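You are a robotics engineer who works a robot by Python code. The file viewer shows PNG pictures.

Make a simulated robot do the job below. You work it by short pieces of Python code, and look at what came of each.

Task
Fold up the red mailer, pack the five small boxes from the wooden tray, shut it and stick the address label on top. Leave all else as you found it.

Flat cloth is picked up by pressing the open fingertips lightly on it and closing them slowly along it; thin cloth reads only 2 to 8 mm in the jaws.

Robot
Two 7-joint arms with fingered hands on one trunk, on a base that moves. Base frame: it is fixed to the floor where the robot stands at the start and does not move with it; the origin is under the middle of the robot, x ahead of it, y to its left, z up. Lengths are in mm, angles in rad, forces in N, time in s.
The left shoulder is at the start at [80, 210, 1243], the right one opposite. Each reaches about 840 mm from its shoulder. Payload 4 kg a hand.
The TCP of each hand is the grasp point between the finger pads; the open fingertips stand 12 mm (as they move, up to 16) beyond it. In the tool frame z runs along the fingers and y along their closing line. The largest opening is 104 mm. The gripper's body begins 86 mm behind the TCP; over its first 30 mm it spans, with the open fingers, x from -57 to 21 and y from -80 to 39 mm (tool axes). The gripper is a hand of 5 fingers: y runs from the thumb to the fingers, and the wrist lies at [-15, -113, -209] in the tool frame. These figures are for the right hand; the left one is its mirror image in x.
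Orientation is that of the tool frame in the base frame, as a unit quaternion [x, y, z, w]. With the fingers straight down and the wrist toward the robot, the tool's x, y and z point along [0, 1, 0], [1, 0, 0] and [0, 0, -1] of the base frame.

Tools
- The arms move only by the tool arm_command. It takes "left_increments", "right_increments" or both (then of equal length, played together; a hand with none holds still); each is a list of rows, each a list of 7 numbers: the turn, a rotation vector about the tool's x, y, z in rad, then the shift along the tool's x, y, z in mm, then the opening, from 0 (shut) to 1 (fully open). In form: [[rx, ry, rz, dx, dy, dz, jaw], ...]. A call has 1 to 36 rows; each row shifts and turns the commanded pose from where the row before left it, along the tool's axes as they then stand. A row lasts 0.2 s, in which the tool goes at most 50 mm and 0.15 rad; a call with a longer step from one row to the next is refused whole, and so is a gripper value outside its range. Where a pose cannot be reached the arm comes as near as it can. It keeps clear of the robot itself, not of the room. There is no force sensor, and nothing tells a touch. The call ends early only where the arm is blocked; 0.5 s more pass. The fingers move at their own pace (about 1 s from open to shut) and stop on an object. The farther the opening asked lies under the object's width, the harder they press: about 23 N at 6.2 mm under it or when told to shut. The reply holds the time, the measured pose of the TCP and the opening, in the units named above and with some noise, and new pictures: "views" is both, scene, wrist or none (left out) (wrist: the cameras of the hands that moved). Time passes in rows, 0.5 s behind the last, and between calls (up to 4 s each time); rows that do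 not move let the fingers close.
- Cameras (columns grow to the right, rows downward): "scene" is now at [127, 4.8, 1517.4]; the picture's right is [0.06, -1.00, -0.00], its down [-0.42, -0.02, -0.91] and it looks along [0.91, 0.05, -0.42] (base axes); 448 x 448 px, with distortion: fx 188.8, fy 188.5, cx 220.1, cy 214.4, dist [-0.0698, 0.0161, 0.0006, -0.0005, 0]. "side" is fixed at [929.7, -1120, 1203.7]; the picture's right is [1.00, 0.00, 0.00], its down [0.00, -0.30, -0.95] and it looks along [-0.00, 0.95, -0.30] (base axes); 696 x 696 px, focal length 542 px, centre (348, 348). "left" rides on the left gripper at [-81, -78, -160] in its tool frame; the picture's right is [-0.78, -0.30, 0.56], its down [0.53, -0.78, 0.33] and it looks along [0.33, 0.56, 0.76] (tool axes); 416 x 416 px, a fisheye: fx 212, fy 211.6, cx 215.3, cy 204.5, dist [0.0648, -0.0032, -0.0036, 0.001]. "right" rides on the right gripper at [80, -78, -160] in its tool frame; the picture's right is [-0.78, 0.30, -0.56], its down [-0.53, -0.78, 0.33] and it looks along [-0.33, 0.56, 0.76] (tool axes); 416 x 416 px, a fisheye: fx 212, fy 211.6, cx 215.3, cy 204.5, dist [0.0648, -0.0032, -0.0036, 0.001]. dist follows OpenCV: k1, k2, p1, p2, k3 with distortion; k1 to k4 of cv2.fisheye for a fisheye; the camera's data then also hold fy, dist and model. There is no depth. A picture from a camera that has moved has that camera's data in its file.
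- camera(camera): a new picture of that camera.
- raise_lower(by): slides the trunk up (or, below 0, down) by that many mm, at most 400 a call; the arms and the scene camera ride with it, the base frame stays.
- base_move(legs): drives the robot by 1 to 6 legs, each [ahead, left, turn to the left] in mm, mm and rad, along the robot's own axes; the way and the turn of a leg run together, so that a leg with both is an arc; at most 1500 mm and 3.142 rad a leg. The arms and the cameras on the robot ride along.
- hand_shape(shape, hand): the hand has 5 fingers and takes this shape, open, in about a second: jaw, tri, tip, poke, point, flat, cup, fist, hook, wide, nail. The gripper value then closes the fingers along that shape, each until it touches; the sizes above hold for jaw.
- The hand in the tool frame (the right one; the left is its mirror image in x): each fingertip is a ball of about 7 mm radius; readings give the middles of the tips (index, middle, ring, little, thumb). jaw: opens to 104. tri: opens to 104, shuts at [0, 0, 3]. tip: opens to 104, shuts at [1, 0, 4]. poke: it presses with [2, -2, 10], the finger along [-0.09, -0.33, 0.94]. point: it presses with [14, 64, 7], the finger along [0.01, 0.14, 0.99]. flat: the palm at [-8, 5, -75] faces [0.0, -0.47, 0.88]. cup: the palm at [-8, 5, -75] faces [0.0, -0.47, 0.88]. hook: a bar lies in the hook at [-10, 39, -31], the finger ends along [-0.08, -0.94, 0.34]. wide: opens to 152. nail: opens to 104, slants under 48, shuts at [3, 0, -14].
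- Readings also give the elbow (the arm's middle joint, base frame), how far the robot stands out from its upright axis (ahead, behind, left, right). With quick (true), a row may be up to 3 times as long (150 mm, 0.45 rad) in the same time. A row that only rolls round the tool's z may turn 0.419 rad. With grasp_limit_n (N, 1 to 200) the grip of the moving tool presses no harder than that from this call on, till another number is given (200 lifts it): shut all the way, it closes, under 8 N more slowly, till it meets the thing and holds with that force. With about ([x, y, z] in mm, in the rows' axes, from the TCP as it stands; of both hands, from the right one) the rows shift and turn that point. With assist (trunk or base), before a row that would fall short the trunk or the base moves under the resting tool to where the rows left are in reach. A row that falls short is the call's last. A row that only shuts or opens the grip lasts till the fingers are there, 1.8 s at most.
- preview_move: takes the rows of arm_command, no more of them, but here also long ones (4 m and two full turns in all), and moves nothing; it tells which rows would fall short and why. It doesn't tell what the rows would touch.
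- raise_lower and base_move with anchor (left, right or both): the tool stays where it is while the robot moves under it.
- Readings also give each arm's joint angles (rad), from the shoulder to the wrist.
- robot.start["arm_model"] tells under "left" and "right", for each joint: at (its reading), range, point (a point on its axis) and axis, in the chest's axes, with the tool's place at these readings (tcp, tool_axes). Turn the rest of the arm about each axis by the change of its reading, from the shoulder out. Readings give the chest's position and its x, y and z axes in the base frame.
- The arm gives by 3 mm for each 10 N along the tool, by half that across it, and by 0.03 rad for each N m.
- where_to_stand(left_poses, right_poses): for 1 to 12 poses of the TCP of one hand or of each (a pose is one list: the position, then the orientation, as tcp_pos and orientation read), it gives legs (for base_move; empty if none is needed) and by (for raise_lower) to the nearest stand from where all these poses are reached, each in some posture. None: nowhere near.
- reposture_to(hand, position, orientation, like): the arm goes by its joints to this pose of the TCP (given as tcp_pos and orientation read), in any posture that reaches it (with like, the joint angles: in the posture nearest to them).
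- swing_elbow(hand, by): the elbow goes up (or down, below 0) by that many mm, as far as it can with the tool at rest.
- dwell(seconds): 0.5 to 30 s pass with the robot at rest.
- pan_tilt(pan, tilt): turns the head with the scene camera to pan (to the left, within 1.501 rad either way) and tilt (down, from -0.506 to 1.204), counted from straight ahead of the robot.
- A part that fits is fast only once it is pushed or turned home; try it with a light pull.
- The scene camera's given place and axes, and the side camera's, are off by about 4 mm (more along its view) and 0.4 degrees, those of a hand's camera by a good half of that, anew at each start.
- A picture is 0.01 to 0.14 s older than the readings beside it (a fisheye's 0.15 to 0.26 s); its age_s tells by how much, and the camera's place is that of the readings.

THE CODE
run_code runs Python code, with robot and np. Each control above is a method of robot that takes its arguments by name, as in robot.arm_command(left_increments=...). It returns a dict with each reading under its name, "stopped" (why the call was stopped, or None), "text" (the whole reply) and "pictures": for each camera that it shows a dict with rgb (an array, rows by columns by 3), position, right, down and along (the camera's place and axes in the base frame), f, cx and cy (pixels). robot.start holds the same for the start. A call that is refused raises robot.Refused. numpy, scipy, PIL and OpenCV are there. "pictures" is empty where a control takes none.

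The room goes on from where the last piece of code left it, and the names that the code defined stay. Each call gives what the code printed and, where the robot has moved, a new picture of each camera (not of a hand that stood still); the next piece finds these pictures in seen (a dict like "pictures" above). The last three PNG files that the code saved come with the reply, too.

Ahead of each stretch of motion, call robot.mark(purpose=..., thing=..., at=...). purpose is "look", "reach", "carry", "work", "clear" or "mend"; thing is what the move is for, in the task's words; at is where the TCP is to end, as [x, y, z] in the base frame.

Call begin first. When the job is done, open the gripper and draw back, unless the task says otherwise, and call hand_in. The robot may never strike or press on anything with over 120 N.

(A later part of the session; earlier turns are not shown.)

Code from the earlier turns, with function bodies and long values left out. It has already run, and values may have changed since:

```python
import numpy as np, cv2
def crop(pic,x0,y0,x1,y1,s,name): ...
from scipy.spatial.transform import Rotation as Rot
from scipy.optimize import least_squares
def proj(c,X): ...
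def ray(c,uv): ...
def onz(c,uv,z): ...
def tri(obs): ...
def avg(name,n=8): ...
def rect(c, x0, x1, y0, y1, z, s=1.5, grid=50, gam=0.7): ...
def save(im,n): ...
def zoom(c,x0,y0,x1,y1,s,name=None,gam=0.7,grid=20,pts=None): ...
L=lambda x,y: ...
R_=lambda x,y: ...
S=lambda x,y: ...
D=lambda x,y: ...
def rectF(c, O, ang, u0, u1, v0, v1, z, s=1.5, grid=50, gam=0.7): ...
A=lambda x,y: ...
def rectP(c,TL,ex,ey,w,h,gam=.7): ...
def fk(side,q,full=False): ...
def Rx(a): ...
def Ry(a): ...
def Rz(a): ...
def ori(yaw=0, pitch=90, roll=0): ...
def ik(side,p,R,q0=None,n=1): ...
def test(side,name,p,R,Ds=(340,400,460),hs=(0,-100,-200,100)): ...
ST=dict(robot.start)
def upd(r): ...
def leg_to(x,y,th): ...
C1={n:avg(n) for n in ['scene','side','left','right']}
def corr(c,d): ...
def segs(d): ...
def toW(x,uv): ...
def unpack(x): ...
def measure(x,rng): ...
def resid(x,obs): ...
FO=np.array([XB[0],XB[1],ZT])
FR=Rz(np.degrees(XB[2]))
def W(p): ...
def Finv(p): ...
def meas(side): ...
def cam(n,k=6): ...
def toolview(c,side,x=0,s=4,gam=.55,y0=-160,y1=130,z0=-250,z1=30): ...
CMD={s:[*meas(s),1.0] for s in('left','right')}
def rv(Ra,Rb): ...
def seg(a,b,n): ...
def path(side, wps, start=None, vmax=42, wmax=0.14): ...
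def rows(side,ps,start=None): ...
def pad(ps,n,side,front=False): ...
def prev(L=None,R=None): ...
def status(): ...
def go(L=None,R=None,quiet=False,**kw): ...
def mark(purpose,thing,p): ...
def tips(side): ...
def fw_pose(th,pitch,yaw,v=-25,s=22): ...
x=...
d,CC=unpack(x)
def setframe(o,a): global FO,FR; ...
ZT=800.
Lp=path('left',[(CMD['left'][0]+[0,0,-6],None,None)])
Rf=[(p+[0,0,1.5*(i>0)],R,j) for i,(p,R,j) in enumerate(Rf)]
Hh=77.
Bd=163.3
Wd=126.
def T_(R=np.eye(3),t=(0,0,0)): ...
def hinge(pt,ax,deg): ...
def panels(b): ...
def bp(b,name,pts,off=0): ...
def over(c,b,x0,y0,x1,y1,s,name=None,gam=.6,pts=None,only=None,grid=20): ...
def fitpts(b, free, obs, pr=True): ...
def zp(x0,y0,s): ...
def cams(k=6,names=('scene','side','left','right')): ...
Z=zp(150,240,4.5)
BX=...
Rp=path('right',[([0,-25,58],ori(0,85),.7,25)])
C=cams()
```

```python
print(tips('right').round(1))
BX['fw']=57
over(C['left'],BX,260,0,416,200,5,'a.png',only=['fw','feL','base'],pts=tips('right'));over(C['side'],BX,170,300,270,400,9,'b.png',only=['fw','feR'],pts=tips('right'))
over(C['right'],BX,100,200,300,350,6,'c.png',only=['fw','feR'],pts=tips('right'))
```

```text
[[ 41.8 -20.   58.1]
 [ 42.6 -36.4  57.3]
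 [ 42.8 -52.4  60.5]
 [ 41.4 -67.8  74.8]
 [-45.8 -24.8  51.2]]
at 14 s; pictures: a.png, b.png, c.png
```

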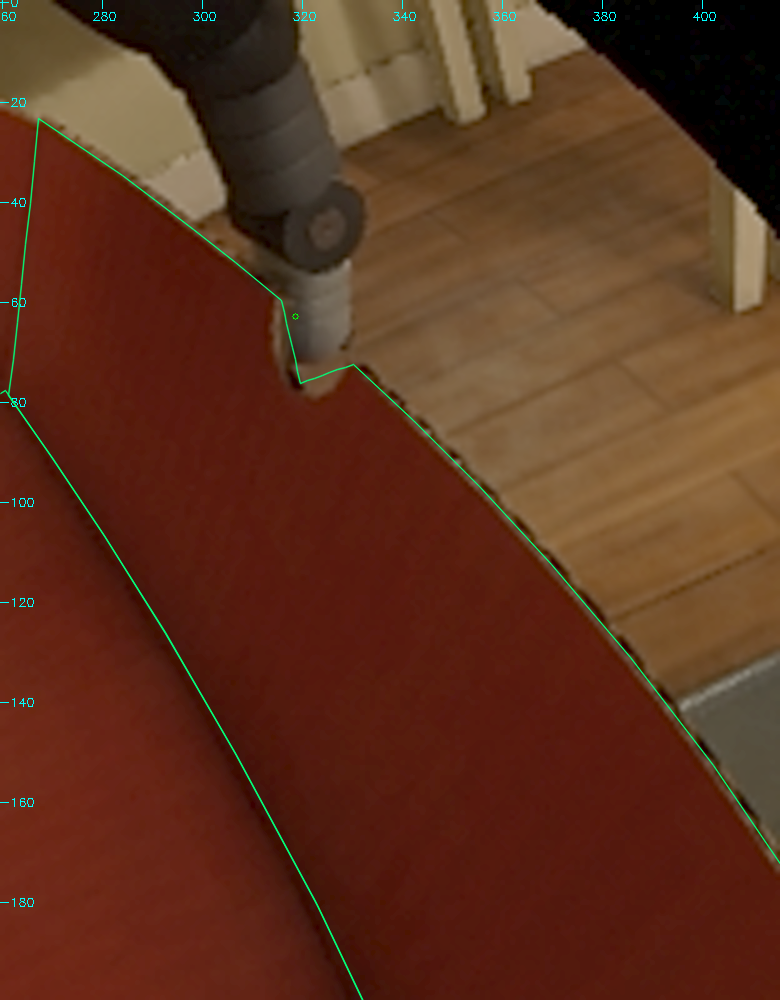

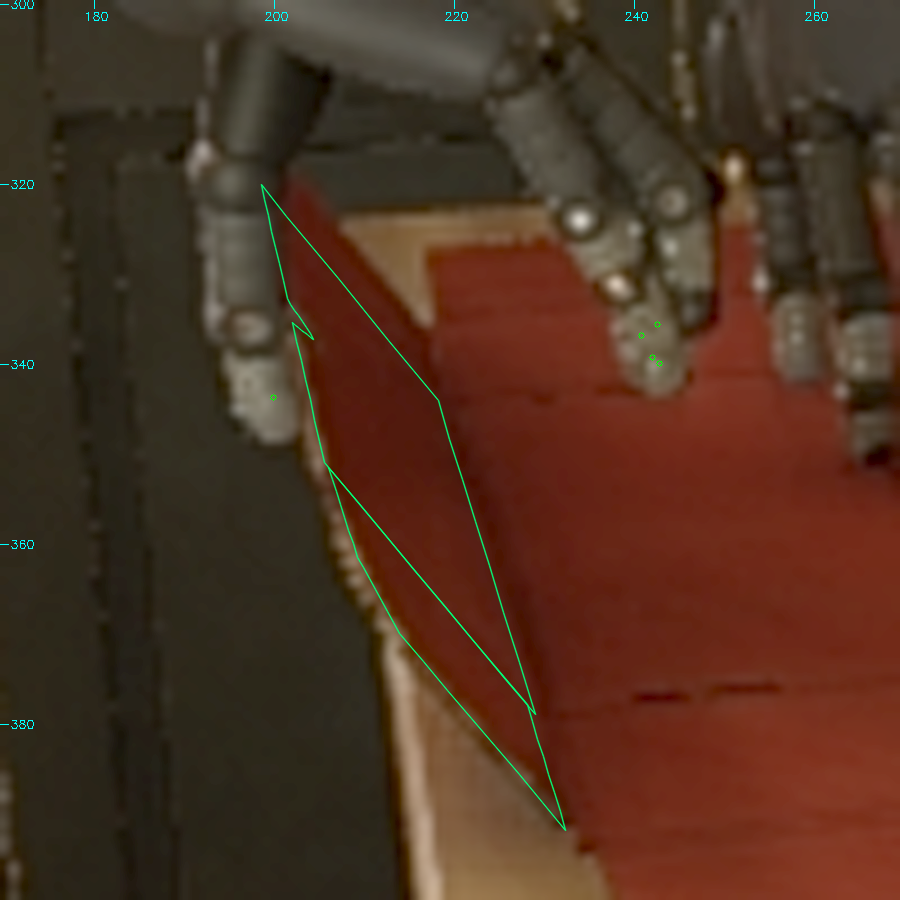

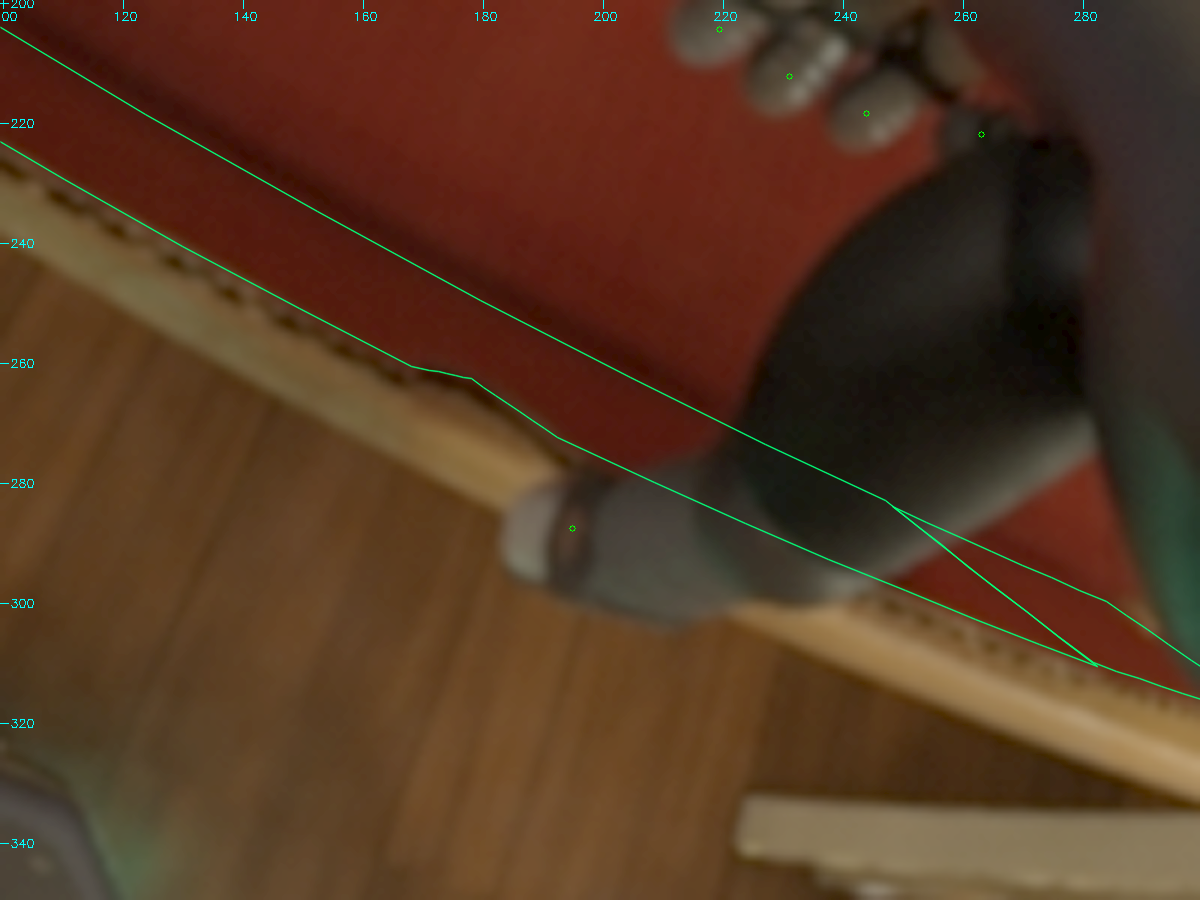

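```python
q=fw_pose(28,62,0,s=20)
Rp=path('right',[(q[0]+[2,0,1],q[1],1.0,12)])
mark('look','red mailer front wall',Rp[-1][0])
go(R=Rp)
C=cams();BX['fw']=45
print(tips('right').round(1))
over(C['left'],BX,260,0,416,200,5,'a.png',only=['fw','feL','base'],pts=tips('right'));over(C['side'],BX,170,300,270,400,9,'b.png',only=['fw','feR'],pts=tips('right'))
```

```text
t 15.8
left p [102.2  73.   14.5] err [ 0.8 -0.7  7.5] rot [-0.1  0.6  0. ] w 55.8 jaw q [0.103, 0.435, -0.234, 1.283, 0.716, -1.499, -1.262] el [-198.  226.  165.]
right p [-20.  -25.4  45.6] err [-1.  -0.4  0.5] rot [-0.1 -0.2  0.1] w 101.2 jaw q [-0.627, -0.33, -0.353, 1.854, 1.955, 1.023, -1.822] el [-388. -286.  168.]
[[ 32.3 -19.1  70.6]
 [ 33.5 -36.6  69.6]
 [ 33.6 -54.2  73.1]
 [ 21.7 -68.8  88.8]
 [-71.  -26.   15.6]]
at 16 s; pictures: scene, right, side, a.png, b.png
```

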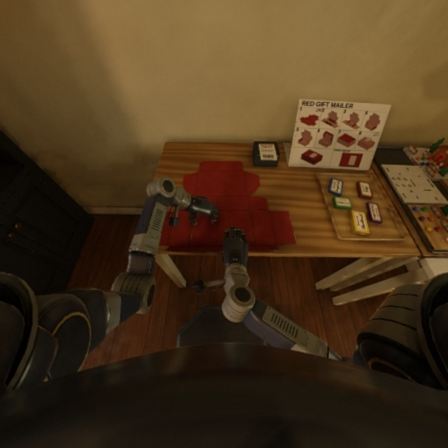

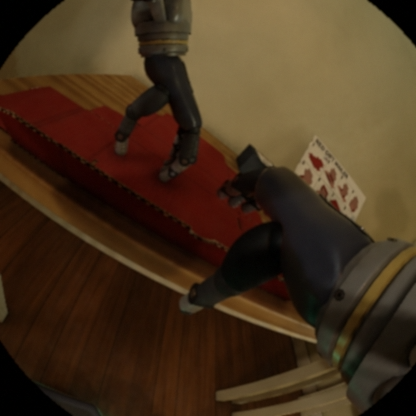

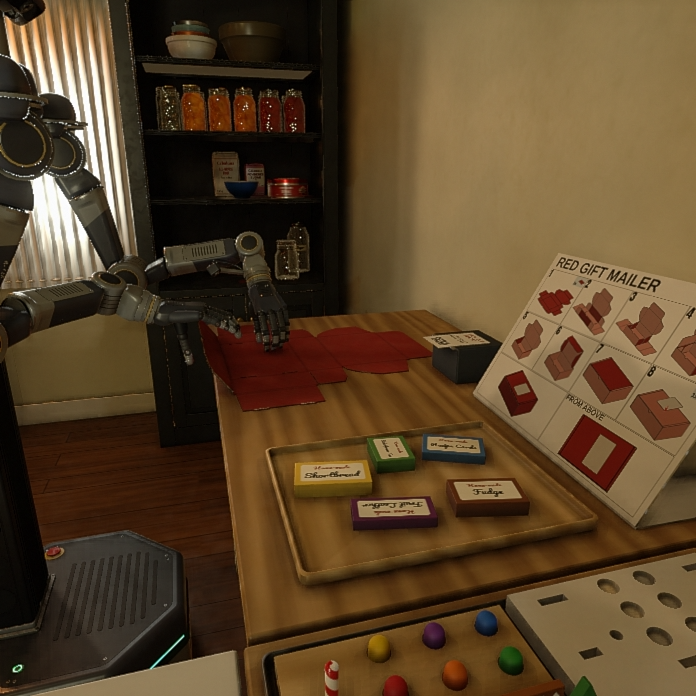

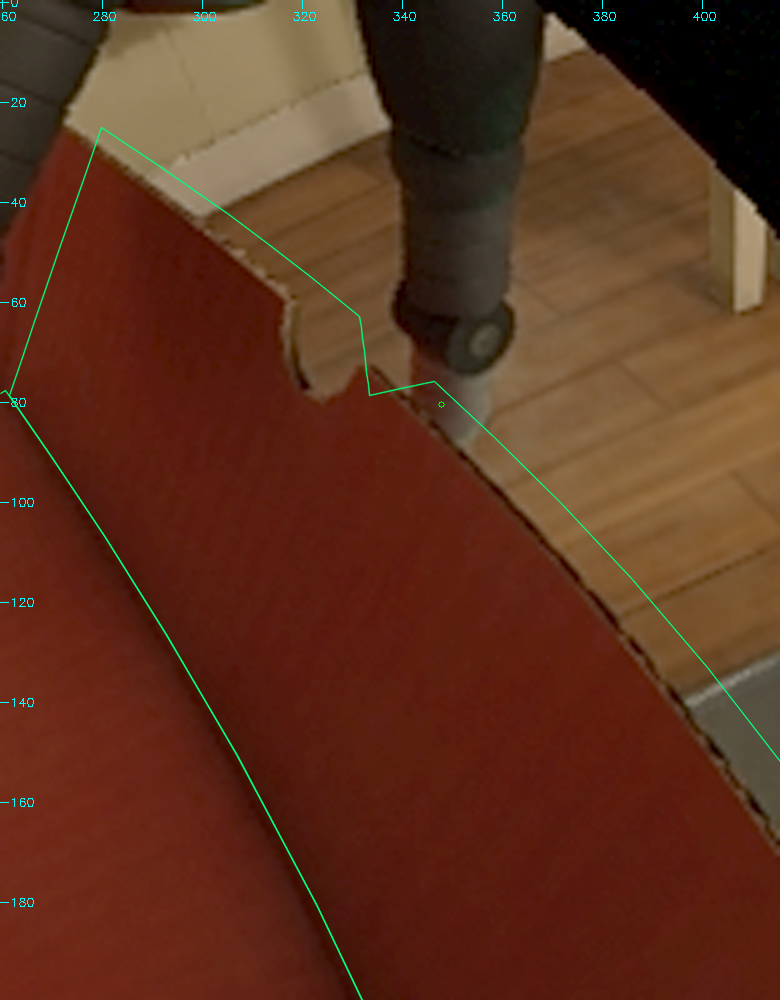

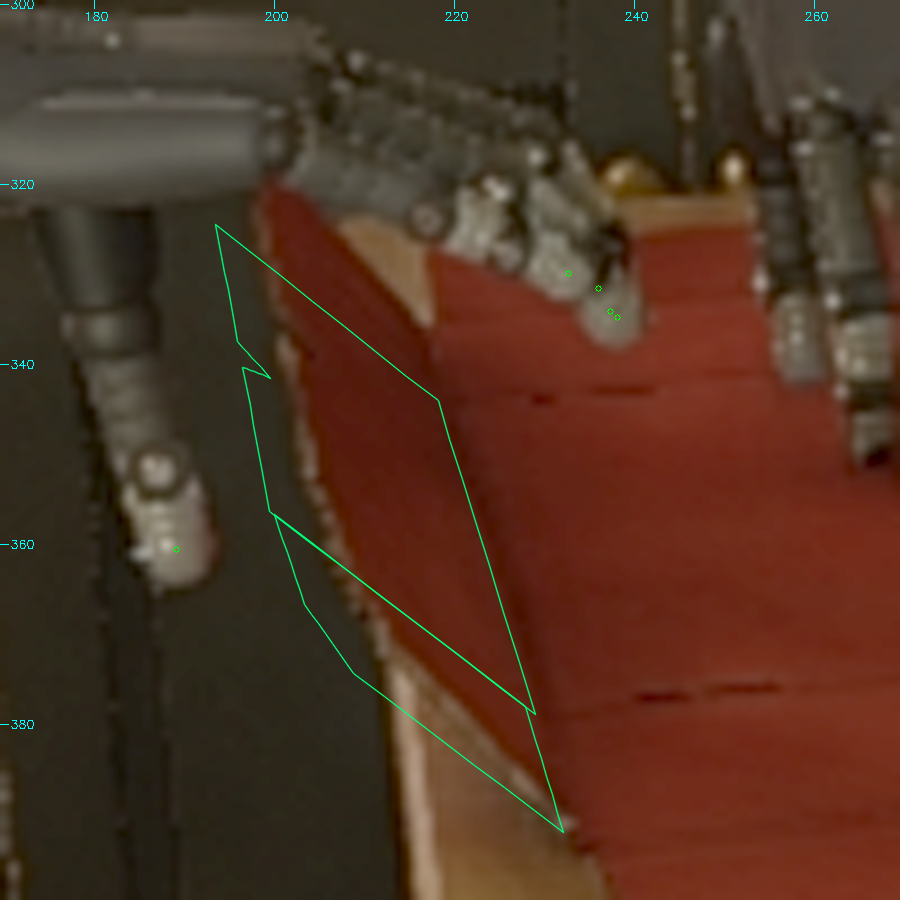

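```python
Rf=[fw_pose(th,62+(th-40)*.08,0,v=-28,s=19) for th in np.linspace(44,156,9)]
Rf=[(p+[2,0,1.5],R,j) for p,R,j in Rf]
prev(R=Rf)
mark('work','red mailer front wall',Rf[-1][0])
go(R=Rf)
C=cams();BX['fw']=150
print(tips('right').round(1))
over(C['left'],BX,160,40,416,416,3,'a.png',only=['fw','feL','base'],pts=tips('right'));over(C['side'],BX,190,290,350,420,7,'b.png',only=['fw','feR','iR'],pts=tips('right'))
```

```text
every row is in reach
right fingertips at the last pose, as now bent (base frame): [[807.0, 54.0, 870.0], [813.0, 38.0, 870.0], [818.0, 22.0, 873.0], [813.0, 5.0, 891.0], [702.0, 16.0, 834.0]]
t 18.1
left p [101.8  73.1  14.5] err [ 0.3 -0.5  7.5] rot [-0.2  0.7 -0.1] w 56.5 jaw q [0.103, 0.435, -0.234, 1.281, 0.716, -1.494, -1.264] el [-198.  226.  165.]
right p [102.3 -24.2  61.7] err [-3.8  3.8  7.6] rot [ 1.   0.1 -0.2] w 101.2 jaw q [-0.461, 0.073, -0.178, 1.709, 2.545, 1.026, -2.384] el [-298. -216.  144.]
[[158.2 -17.5  76.8]
 [159.3 -35.   75.6]
 [160.1 -52.6  78.9]
 [151.4 -67.4  96.5]
 [ 39.4 -26.3  42.4]]
at 18 s; pictures: scene, right, side, a.png, b.png
```

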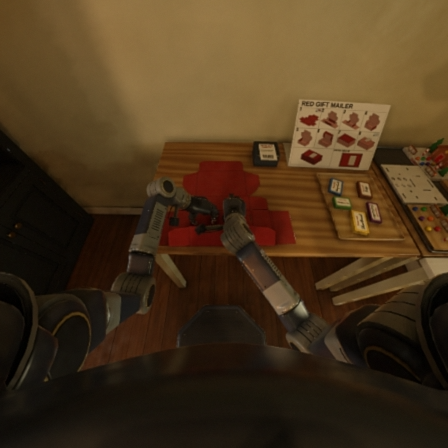

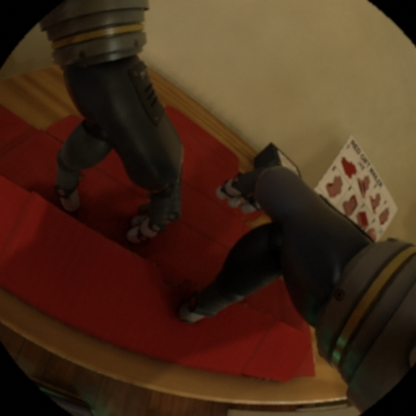

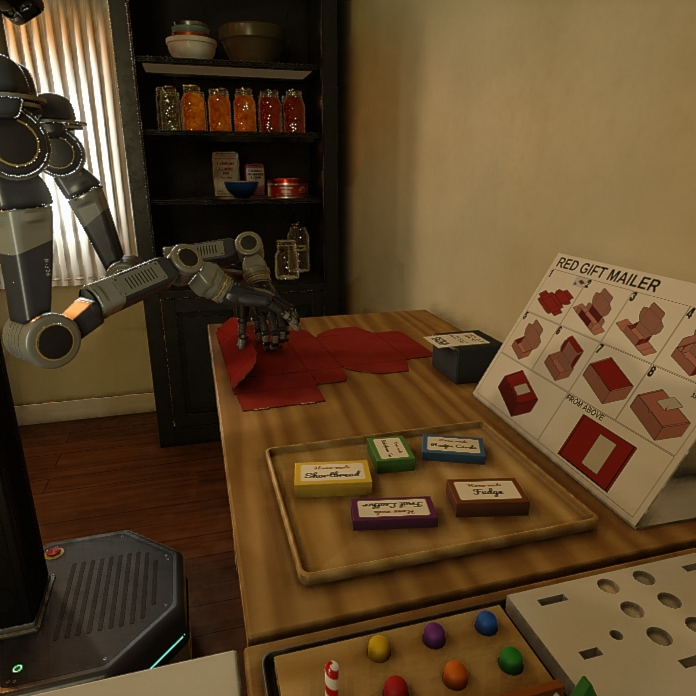

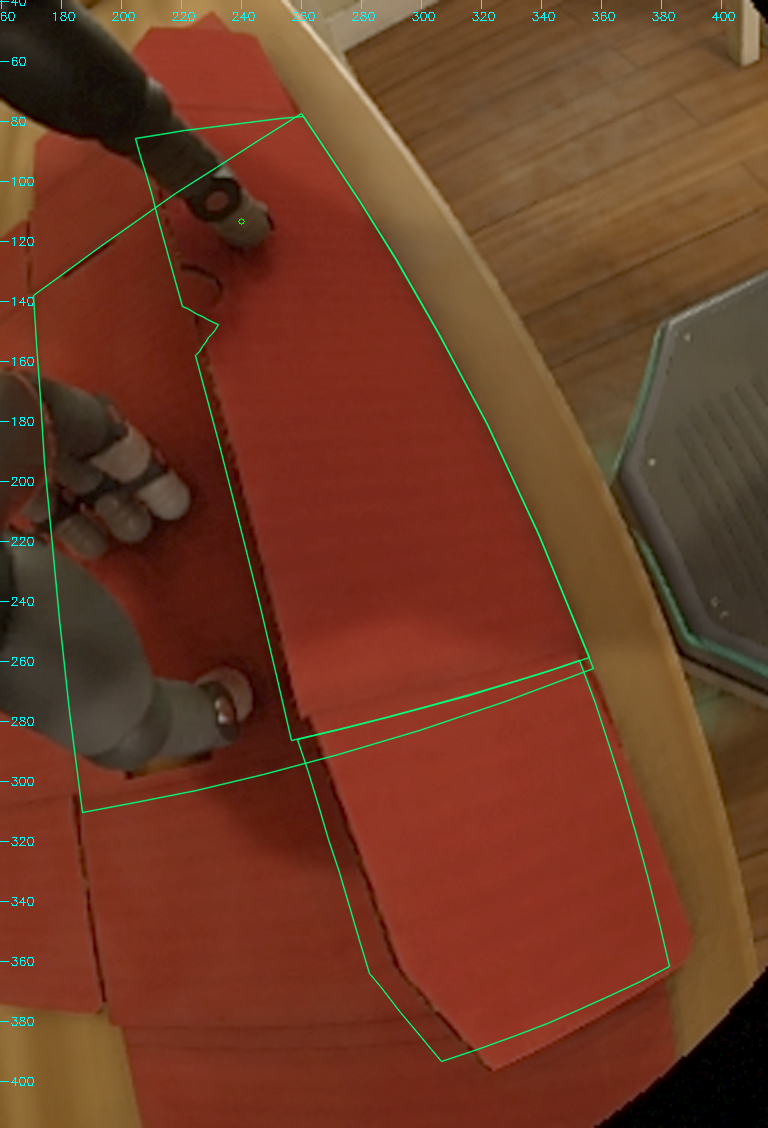

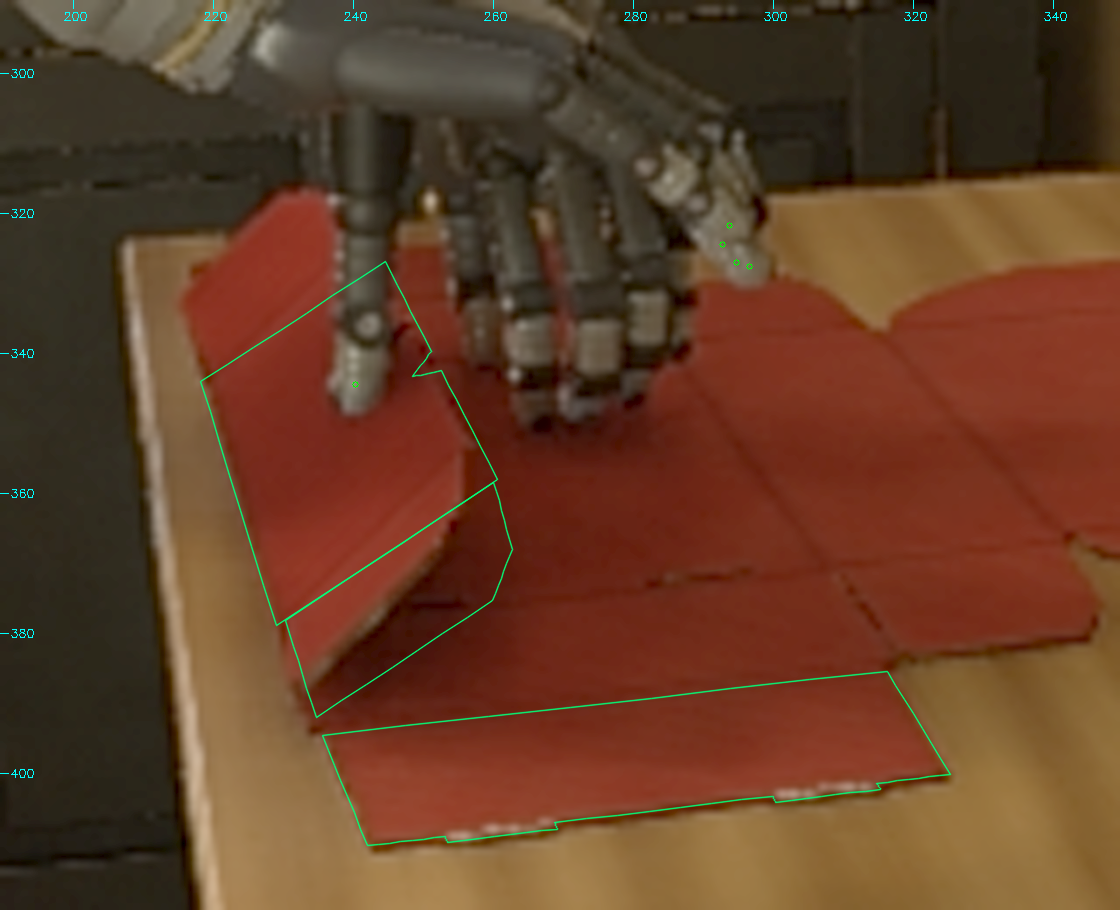

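```python
Z=zp(190,290,7)
q=fw_pose(110,70,0,v=-28,s=19)
Rp=path('right',[(q[0]+[0,0,4],q[1],1.0,30),([-2,-28,58],ori(0,75),.8,28)])
mark('reach','red mailer front wall',Rp[-1][0])
go(R=Rp)
C=cams();BX['fw']=80
print(tips('right').round(1))
over(C['left'],BX,200,0,416,416,2.6,'a.png',only=['fw','feL','base'],pts=tips('right'));over(C['side'],BX,180,290,340,420,7,'b.png',only=['fw','feR','iR'],pts=tips('right'))
```

```text
t 19.7
left p [102.3  73.4  14.5] err [ 0.8 -0.2  7.5] rot [-0.2  0.4 -0.1] w 57.9 jaw q [0.105, 0.435, -0.234, 1.283, 0.716, -1.499, -1.264] el [-198.  226.  165.]
right p [ -1.4 -26.3  58.4] err [0.6 1.7 0.4] rot [ 0.1  0.2 -0.2] w 85.8 jaw q [-0.553, -0.183, -0.29, 1.948, 2.4, 1.164, -2.227] el [-361. -254.  151.]
[[ 46.6 -20.3  66.4]
 [ 46.3 -37.   66.6]
 [ 46.  -52.9  71. ]
 [ 43.9 -69.4  85.4]
 [-48.1 -26.8  41.6]]
at 20 s; pictures: scene, right, side, a.png, b.png
```

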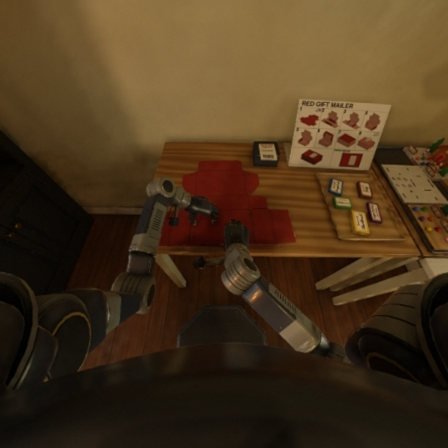

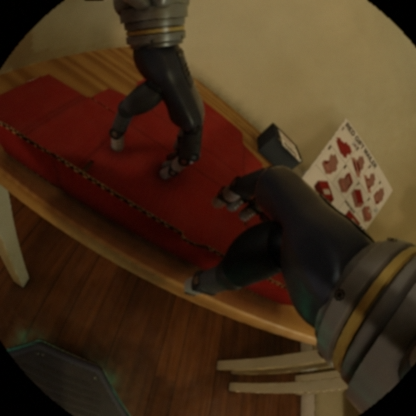

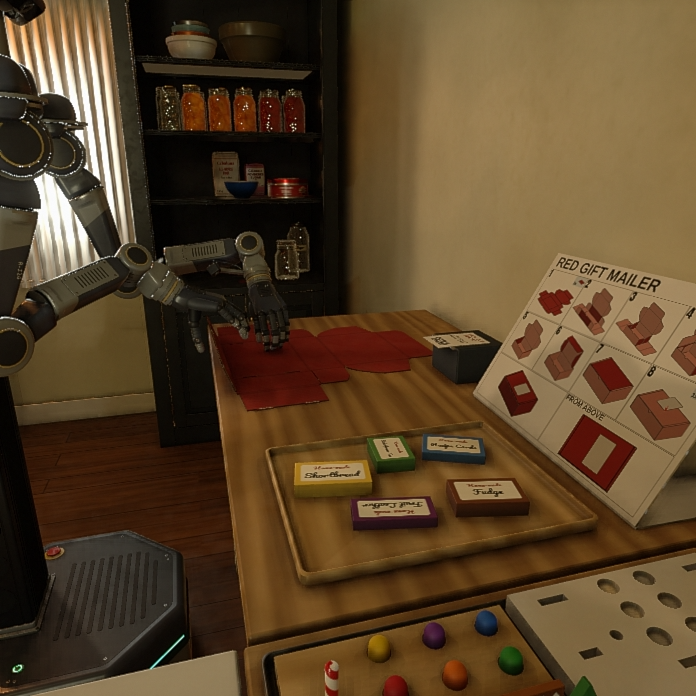

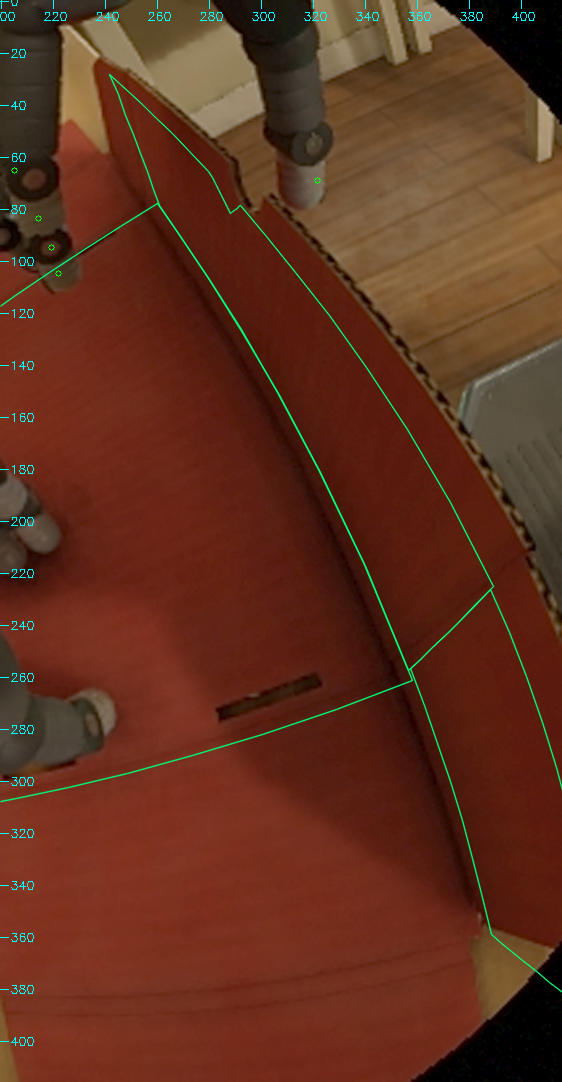

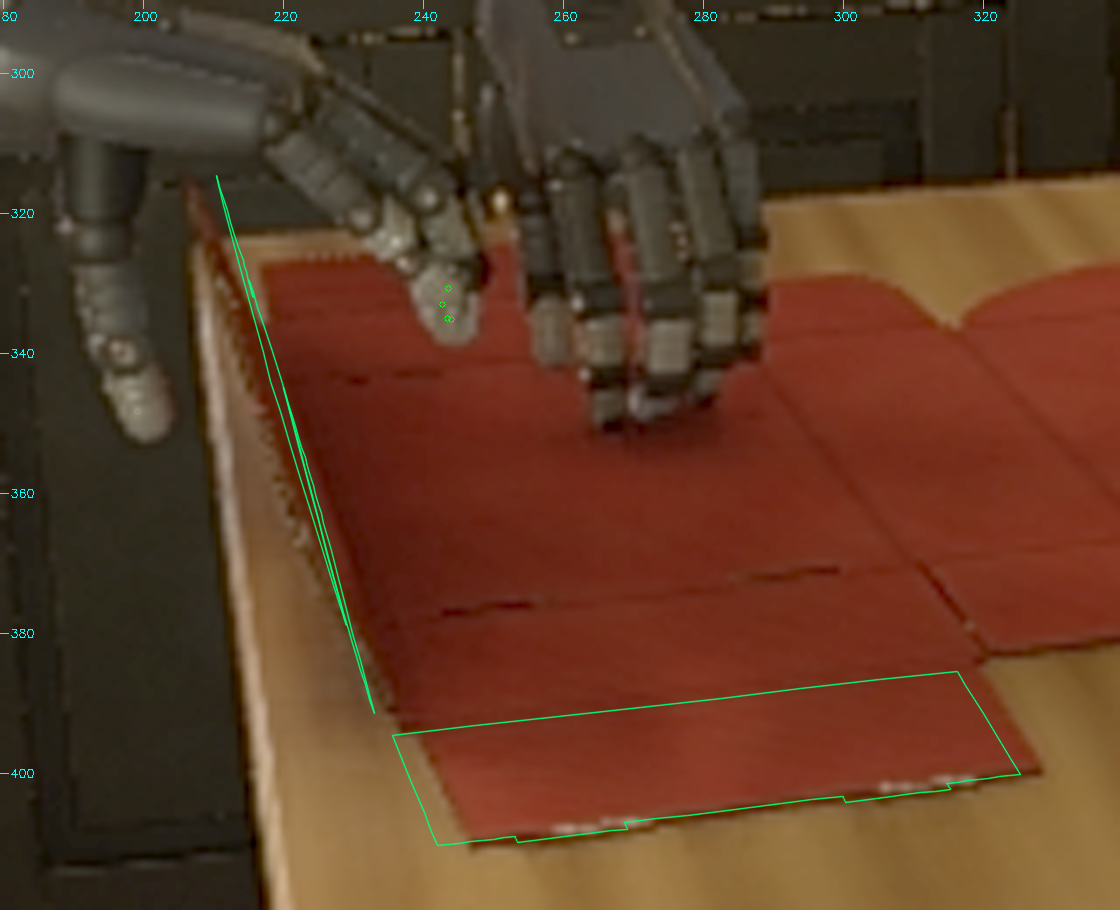

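```python
Z=zp(180,290,7);ZL=zp(200,0,2.6)
BX=fitpts(BX,['u','v','yaw','fw'],[(C['side'],'iR',(5.5,-285),Z(470,850)),(C['side'],'iR',(158,-285),Z(1041,770)),(C['side'],'beR',(166.5,-200),Z(988,659)),
 (C['left'],'fw',(-76.3,123),ZL(530,548)),(C['left'],'fw',(-76.3,11),ZL(271,197)),(C['left'],'base',(24,120),ZL(320,680)),(C['left'],'base',(55,120),ZL(218,714))])
over(C['scene'],BX,140,150,310,270,7,'c.png');over(C['right'],BX,0,60,330,330,4,'a.png')
```

```text
{'u': 5.2, 'v': -2.8, 'yaw': 1.7, 'fw': 70.1} [-1.1 -0.3  0.3  0.6 -0.  -0.3  0.7 -0.4 -1.5 -1.8 -1.7  1.1  1.1  1. ]
at 20 s; pictures: c.png, a.png
```

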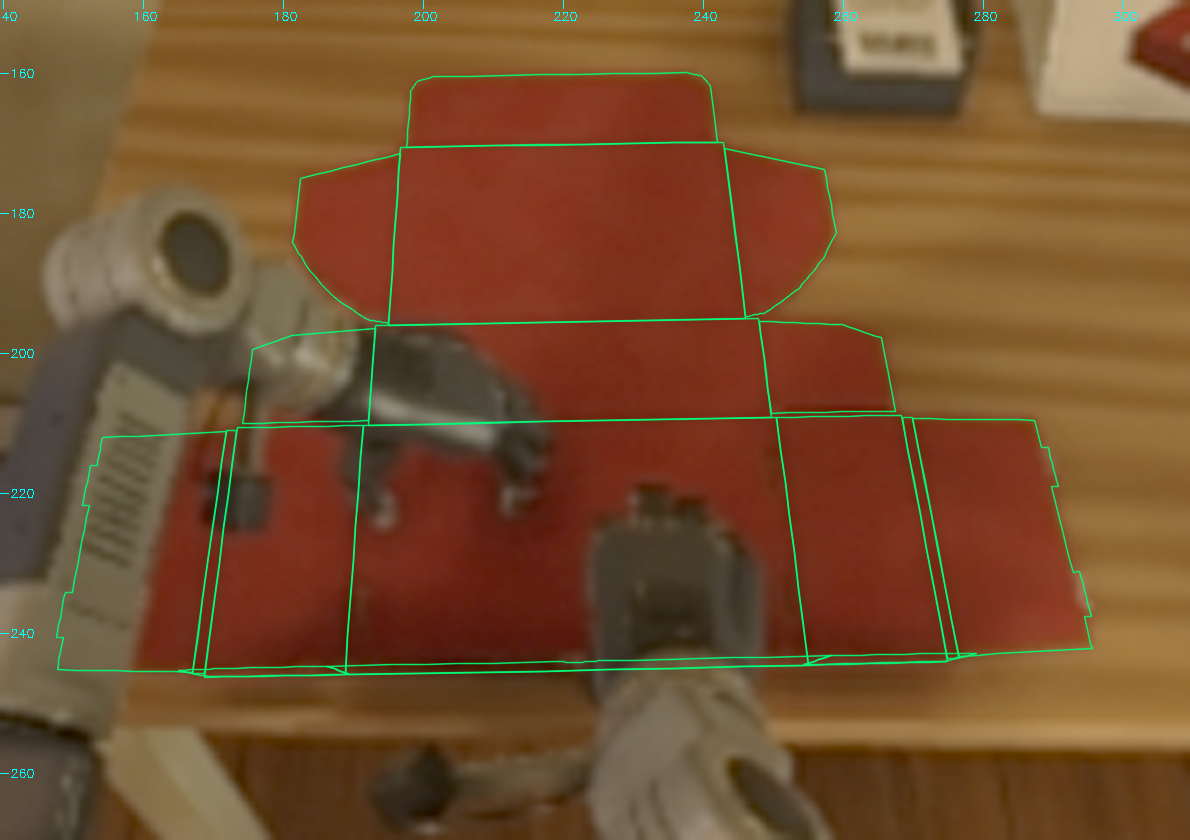

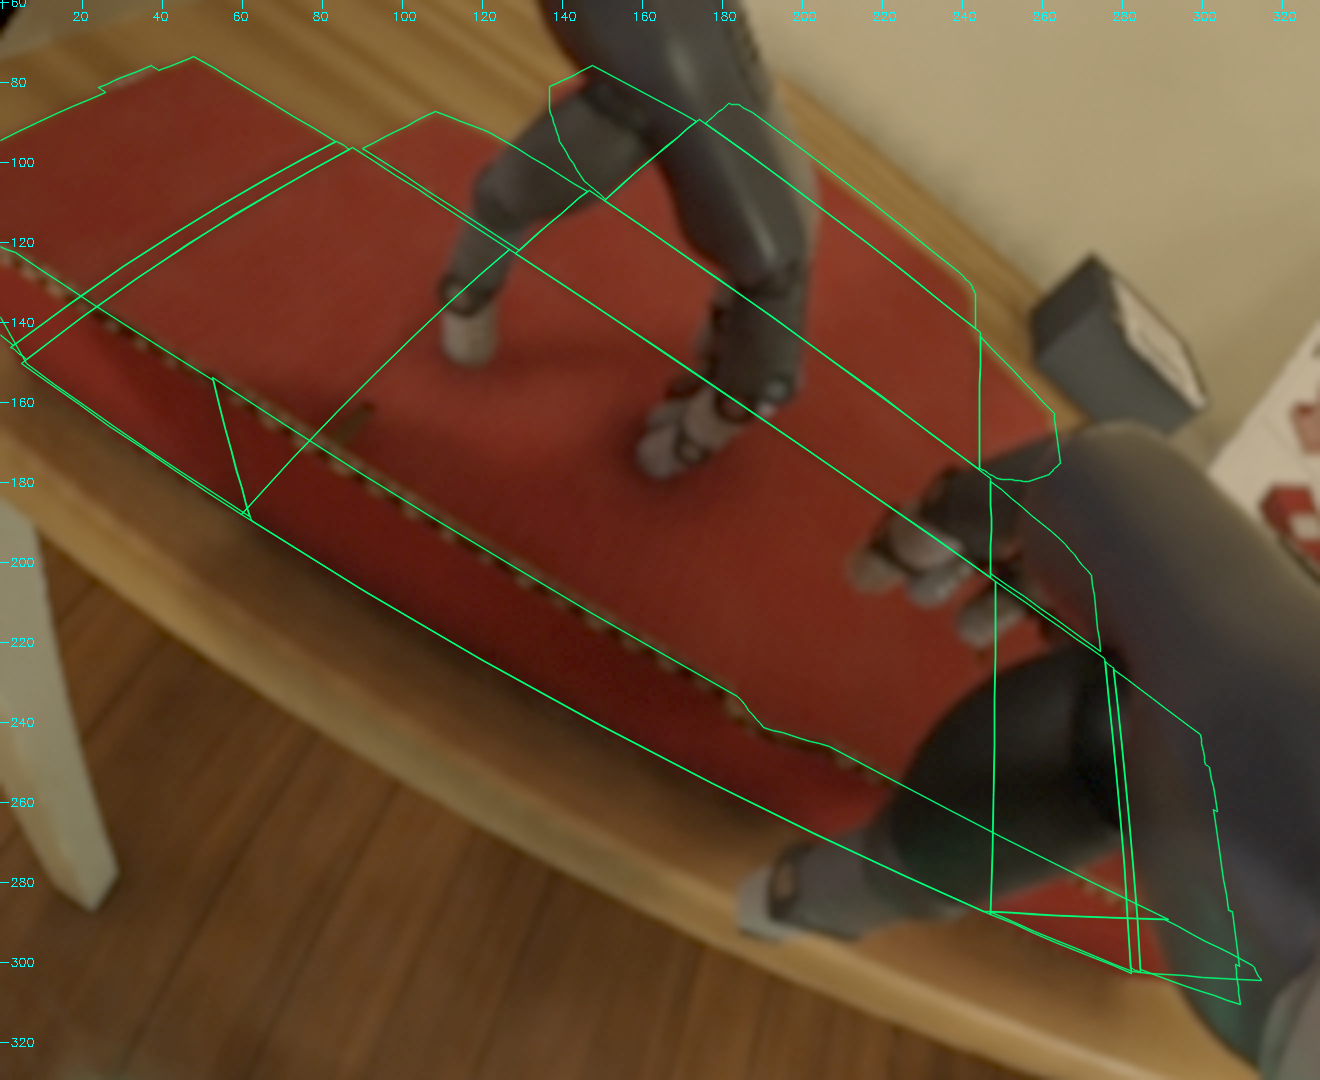

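```python
FT=np.array([0,.81,.59]);FT/=np.linalg.norm(FT);NT=np.array([0,-FT[2],FT[1]])
def flat_ori(f,n):
    f=np.array(f,float);f/=np.linalg.norm(f);n=np.array(n,float);n-=f*(n@f);n/=np.linalg.norm(n)
    return np.array([np.cross(f,n),f,n]).T@np.array([[1,0,0],FT,NT])
FTIP=np.array([11,106,-19.])
def bw_pose(th,r,vt,lam,beta,b=None,off=9):
    b=BX if b is None else b
    t=np.radians(th);e=np.array([np.cos(t),0,np.sin(t)]);n=np.array([-np.sin(t),0,np.cos(t)])
    l,be=np.radians([lam,beta]);f=np.cos(l)*(np.array([0,-np.cos(be),0])-np.sin(be)*e)+np.sin(l)*n
    R=flat_ori(f,n);tip=np.array([Bd,vt,1.5])+r*e-off*n
    Q=Rz(b['yaw']);return Q@(tip-R@FTIP)+[b['u'],b['v'],0],Q@R,1.0
keys=[(12,85,100,-20,-5),(40,74,95,-6,5),(70,66,88,8,20),(100,60,85,13,35),(135,58,85,15,40)]
def chest():
    return Finv(ST['chest position']),FR.T@np.array(ST['chest axes']).T
def ikF(side,p,R,q0=None,dc=(0,0,0),dyaw=0,n=1):
    c,A=chest();c=c+dc;A=Rz(dyaw)@A
    q,e=ik(side,A.T@(p-c),A.T@R,q0,n);pts=fk(side,q,True)[2]
    return q,e,A@pts[3]+c,A@pts[5]+c
print(chest()[0])
for dc in[(0,0,-200),(80,0,-120),(130,0,-60),(130,0,0),(170,0,0)]:
    print(dc);q=ST['left_joint angles']
    for k in keys:
        p,R,_=bw_pose(*k);q,e,el,wr=ikF('left',p,R,q,dc,n=2);print('  ',k[0],round(e),q.round(2),el.round(),wr.round())
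```

```text
[-382.94703168   -4.28011392  443.9       ]
(0, 0, -200)
   12 0 [ 0.22  0.98  0.34  0.6   1.25 -1.87  1.34] [-73. 254.  62.] [199. 382.  79.]
   40 3 [ 0.4   1.24 -1.34  0.16  2.83 -1.98  0.59] [-56. 337. 142.] [228. 388.  61.]
   70 40 [ 0.48  1.39 -1.63  0.44  2.83 -1.98  0.17] [-57. 363. 191.] [239. 357. 135.]
   100 0 [ 0.6   1.58 -1.67  0.8   2.57 -1.78 -0.06] [-72. 393. 250.] [218. 317. 231.]
   135 0 [ 1.02  1.58 -1.6   1.59  2.2  -1.17 -0.11] [-170.  474.  249.] [ 73. 296. 241.]
(80, 0, -120)
   12 0 [ 0.25  0.64  0.28  0.9   1.35 -1.91  1.3 ] [-68. 242.  72.] [199. 382.  79.]
   40 0 [ 0.56  0.82 -0.58  0.61  2.   -1.98  0.68] [-58. 327. 107.] [232. 389.  60.]
   70 0 [ 0.57  1.26 -1.78  0.54  2.8  -1.98 -0.02] [  2. 379. 235.] [281. 361. 126.]
   100 0 [ 0.85  1.46 -1.77  1.22  2.49 -1.53 -0.08] [-46. 445. 296.] [218. 317. 231.]
   135 0 [ 1.22  1.46 -1.82  1.87  2.03 -0.96 -0.13] [-146.  495.  297.] [ 73. 296. 241.]
(130, 0, -60)
   12 0 [ 0.29  0.47  0.24  0.95  1.36 -1.93  1.17] [-63. 237. 108.] [199. 382.  79.]
   40 0 [ 0.69  0.67 -0.73  0.67  1.98 -1.98  0.55] [-52. 329. 140.] [232. 389.  60.]
   70 0 [ 0.71  0.96 -1.35  0.71  2.26 -1.98  0.05] [ -7. 382. 210.] [281. 361. 126.]
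   100 0 [ 1.    0.98 -1.42  1.37  1.92 -1.72  0.07] [-61. 426. 215.] [218. 317. 231.]
   135 0 [ 1.52  0.87 -1.75  1.96  1.48 -1.35 -0.12] [-188.  438.  193.] [ 73. 296. 241.]
(130, 0, 0)
   12 0 [ 0.31  0.52  0.27  0.67  1.24 -1.9   0.94] [-50. 243. 174.] [199. 382.  79.]
   40 0 [ 0.56  0.8  -1.15  0.25  2.33 -1.98  0.21] [-10. 335. 230.] [232. 389.  60.]
   70 0 [ 0.56  0.98 -1.59  0.41  2.43 -1.98 -0.22] [ 22. 357. 277.] [281. 361. 126.]
   100 0 [ 0.98  1.06 -1.7   1.25  2.06 -1.52 -0.13] [-49. 437. 300.] [218. 317. 231.]
   135 0 [ 1.47  1.01 -2.01  1.83  1.58 -1.02 -0.25] [-170.  466.  292.] [ 73. 296. 241.]
(170, 0, 0)
   12 0 [ 0.34  0.37  0.23  0.87  1.31 -1.94  0.99] [-50. 233. 158.] [199. 382.  79.]
   40 0 [ 0.76  0.61 -0.89  0.58  1.98 -1.98  0.36] [-32. 330. 191.] [232. 389.  60.]
   70 0 [ 0.77  0.81 -1.31  0.71  2.07 -1.98 -0.06] [  1. 370. 233.] [281. 361. 126.]
   100 0 [ 1.14  0.76 -1.46  1.42  1.69 -1.75 -0.01] [-70. 402. 226.] [218. 317. 231.]
   135 0 [ 1.77  0.8  -2.05  1.94  1.37 -1.25 -0.29] [-201.  420.  242.] [ 73. 296. 241.]
at 20 s; pictures: none, as the robot has not moved
```

```python
keys=[(12,90,100,-20,-8),(40,76,98,-8,2),(70,66,90,6,12),(100,60,85,12,30),(135,58,85,15,40)]
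Rk=[([-14,45,56],ori(0,70)),([-25,45,190],ori(0,55)),([10,55,22],ori(0,80))]
for dc,dy in[((100,80,-80),-20),((80,120,-60),-15),((100,0,-80),-25),((60,0,-100),-30),((110,100,-80),0)]:
    print(dc,dy);q=ST['left_joint angles']
    for k in keys:
        p,R,_=bw_pose(*k);q,e,el,wr=ikF('left',p,R,q,dc,dy,n=2);print('  ',k[0],round(e),q.round(2),el.round(),wr.round())
    q=ST['right_joint angles']
    for p,R in Rk:
        q,e,el,wr=ikF('right',np.array(p),R,q,dc,dy,n=1);print('   R',round(e),q.round(2),el.round(),wr.round())
sc=corr(C1['scene'],CC['scene'])
zoom(sc,130,230,330,370,6,'a.png')
print([Finv(onz(sc,uv,0)).round() for uv in[(183,287),(187,283)]],[Finv(onz(sc,uv,230)).round() for uv in[(205,306),(240,305),(263,335),(180,332)]])
```

```text
(100, 80, -80) -20
   12 0 [ 0.51  0.25  0.28  1.28  1.47 -1.83  1.31] [-83. 252.  69.] [189. 380.  77.]
   40 0 [ 0.96  0.36 -0.36  1.11  1.75 -1.98  0.78] [-72. 305.  77.] [215. 392.  60.]
   70 0 [ 1.19  0.63 -1.02  1.06  1.99 -1.98  0.24] [-41. 385. 115.] [259. 375.  94.]
   100 0 [ 1.33  0.63 -1.11  1.57  1.66 -1.92  0.2 ] [-61. 400. 117.] [217. 331. 210.]
   135 0 [ 1.18  1.95 -2.54  2.15  0.32  0.23  1.79] [ 34. 458. 491.] [ 73. 296. 241.]
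   R 0 [-0.79 -0.19 -0.59  2.15  2.24  1.37 -2.25] [-341. -190.   73.] [-192.   30.  214.]
   R 0 [-0.96  0.06 -0.73  2.35  1.97  1.68 -2.4 ] [-271. -158.   64.] [-238.   30.  296.]
   R 0 [-0.74 -0.03 -0.51  2.03  2.51  1.44 -2.34] [-302. -167.   65.] [-138.   40.  208.]
(80, 120, -60) -15
   12 0 [ 0.33  0.32  0.21  1.14  1.47 -1.65  1.24] [-100.  301.   93.] [189. 380.  77.]
   40 0 [ 0.38  0.42  0.18  0.94  1.52 -1.95  0.68] [-71. 310. 103.] [215. 392.  60.]
   70 0 [ 0.71  0.6  -0.6   0.87  1.77 -1.98  0.19] [-40. 380. 128.] [259. 375.  94.]
   100 0 [ 0.82  0.53 -0.72  1.41  1.43 -1.94  0.17] [-64. 386. 118.] [217. 331. 210.]
   135 0 [ 0.91  0.05 -0.69  2.01  0.78 -1.87 -0.19] [-183.  310.   84.] [ 73. 296. 241.]
   R 0 [-0.71 -0.38 -0.41  2.2   2.27  1.14 -2.29] [-392. -170.  112.] [-192.   30.  214.]
   R 0 [-0.83 -0.25 -0.62  2.44  1.95  1.39 -2.36] [-350. -165.   98.] [-238.   30.  296.]
   R 0 [-0.61 -0.19 -0.38  2.08  2.54  1.26 -2.43] [-349. -140.   93.] [-138.   40.  208.]
(100, 0, -80) -25
   12 0 [ 1.73  1.04 -1.95  1.15 -0.29  1.36 -2.31] [-73. 413. 219.] [189. 380.  77.]
   40 0 [ 1.62  0.99 -1.85  0.95 -0.36  1.75 -2.79] [-48. 397. 204.] [216. 392.  60.]
   70 0 [ 1.25  1.39 -2.54  0.93  0.15  1.84  2.63] [ 69. 381. 327.] [259. 375.  94.]
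   100 0 [ 1.37  1.77 -2.47  1.49 -0.1   1.3   2.41] [ 35. 398. 440.] [217. 331. 210.]
   135 0 [ 1.72  1.9  -2.44  2.07 -0.35  0.53  2.13] [-61. 426. 476.] [ 73. 296. 241.]
   R 0 [-1.03  0.15 -0.63  1.9   2.32  1.58 -2.11] [-268. -220.   65.] [-192.   30.  214.]
   R 0 [-1.16  0.36 -0.7   2.07  2.09  1.81 -2.29] [-223. -176.   78.] [-238.   30.  296.]
   R 0 [-1.02  0.25 -0.51  1.77  2.55  1.57 -2.16] [-246. -204.   69.] [-138.   40.  208.]
(60, 0, -100) -30
   12 0 [ 1.77  0.98 -1.72  1.07 -0.46  1.44 -2.16] [-93. 385. 179.] [189. 380.  77.]
   40 0 [ 1.63  0.95 -1.61  0.86 -0.48  1.83 -2.67] [-63. 370. 171.] [216. 392.  60.]
   70 0 [ 1.29  1.41 -2.54  0.81  0.21  1.93  2.67] [ 53. 358. 312.] [259. 375.  94.]
   100 0 [ 1.42  1.81 -2.48  1.38 -0.05  1.4   2.42] [ 16. 374. 430.] [217. 331. 210.]
   135 0 [ 1.78  1.97 -2.39  1.99 -0.26  0.64  2.12] [-84. 403. 474.] [ 73. 296. 241.]
   R 0 [-1.04  0.28 -0.55  1.84  2.45  1.53 -2.22] [-296. -201.   51.] [-192.   30.  214.]
   R 0 [-1.13  0.46 -0.61  2.02  2.26  1.71 -2.37] [-254. -166.   69.] [-238.   30.  296.]
   R 0 [-1.04  0.39 -0.45  1.68  2.65  1.53 -2.27] [-271. -185.   60.] [-138.   40.  208.]
(110, 100, -80) 0
   12 0 [ 0.11  0.38  0.1   1.12  1.51 -1.6   1.29] [-104.  316.   78.] [189. 380.  77.]
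   40 0 [ 0.15  0.49  0.08  0.92  1.58 -1.9   0.73] [-76. 325.  90.] [215. 392.  60.]
   70 0 [ 0.38  0.67 -0.53  0.82  1.78 -1.98  0.22] [-41. 381. 119.] [259. 375.  94.]
   100 0 [ 0.47  0.61 -0.65  1.35  1.46 -1.94  0.21] [-61. 391. 110.] [217. 331. 210.]
   135 0 [ 0.61  0.2  -0.73  1.97  0.87 -1.85 -0.06] [-168.  343.   67.] [ 73. 296. 241.]
   R 0 [-0.74 -0.5  -0.58  2.3   1.96  1.43 -2.03] [-302. -229.  108.] [-192.   30.  214.]
   R 0 [-0.91 -0.13 -0.9   2.45  1.55  1.89 -2.32] [-213. -165.   69.] [-238.   30.  296.]
   R 0 [-0.62 -0.36 -0.47  2.24  2.3   1.43 -2.2 ] [-288. -192.   89.] [-138.   40.  208.]
[array([   9.,  283., -800.]), array([  38.,  256., -800.])] [array([-145.,   95., -570.]), array([-138., -116., -570.]), array([-297., -239., -570.]), array([-285.,  231., -570.])]
at 20 s; pictures: a.png
```

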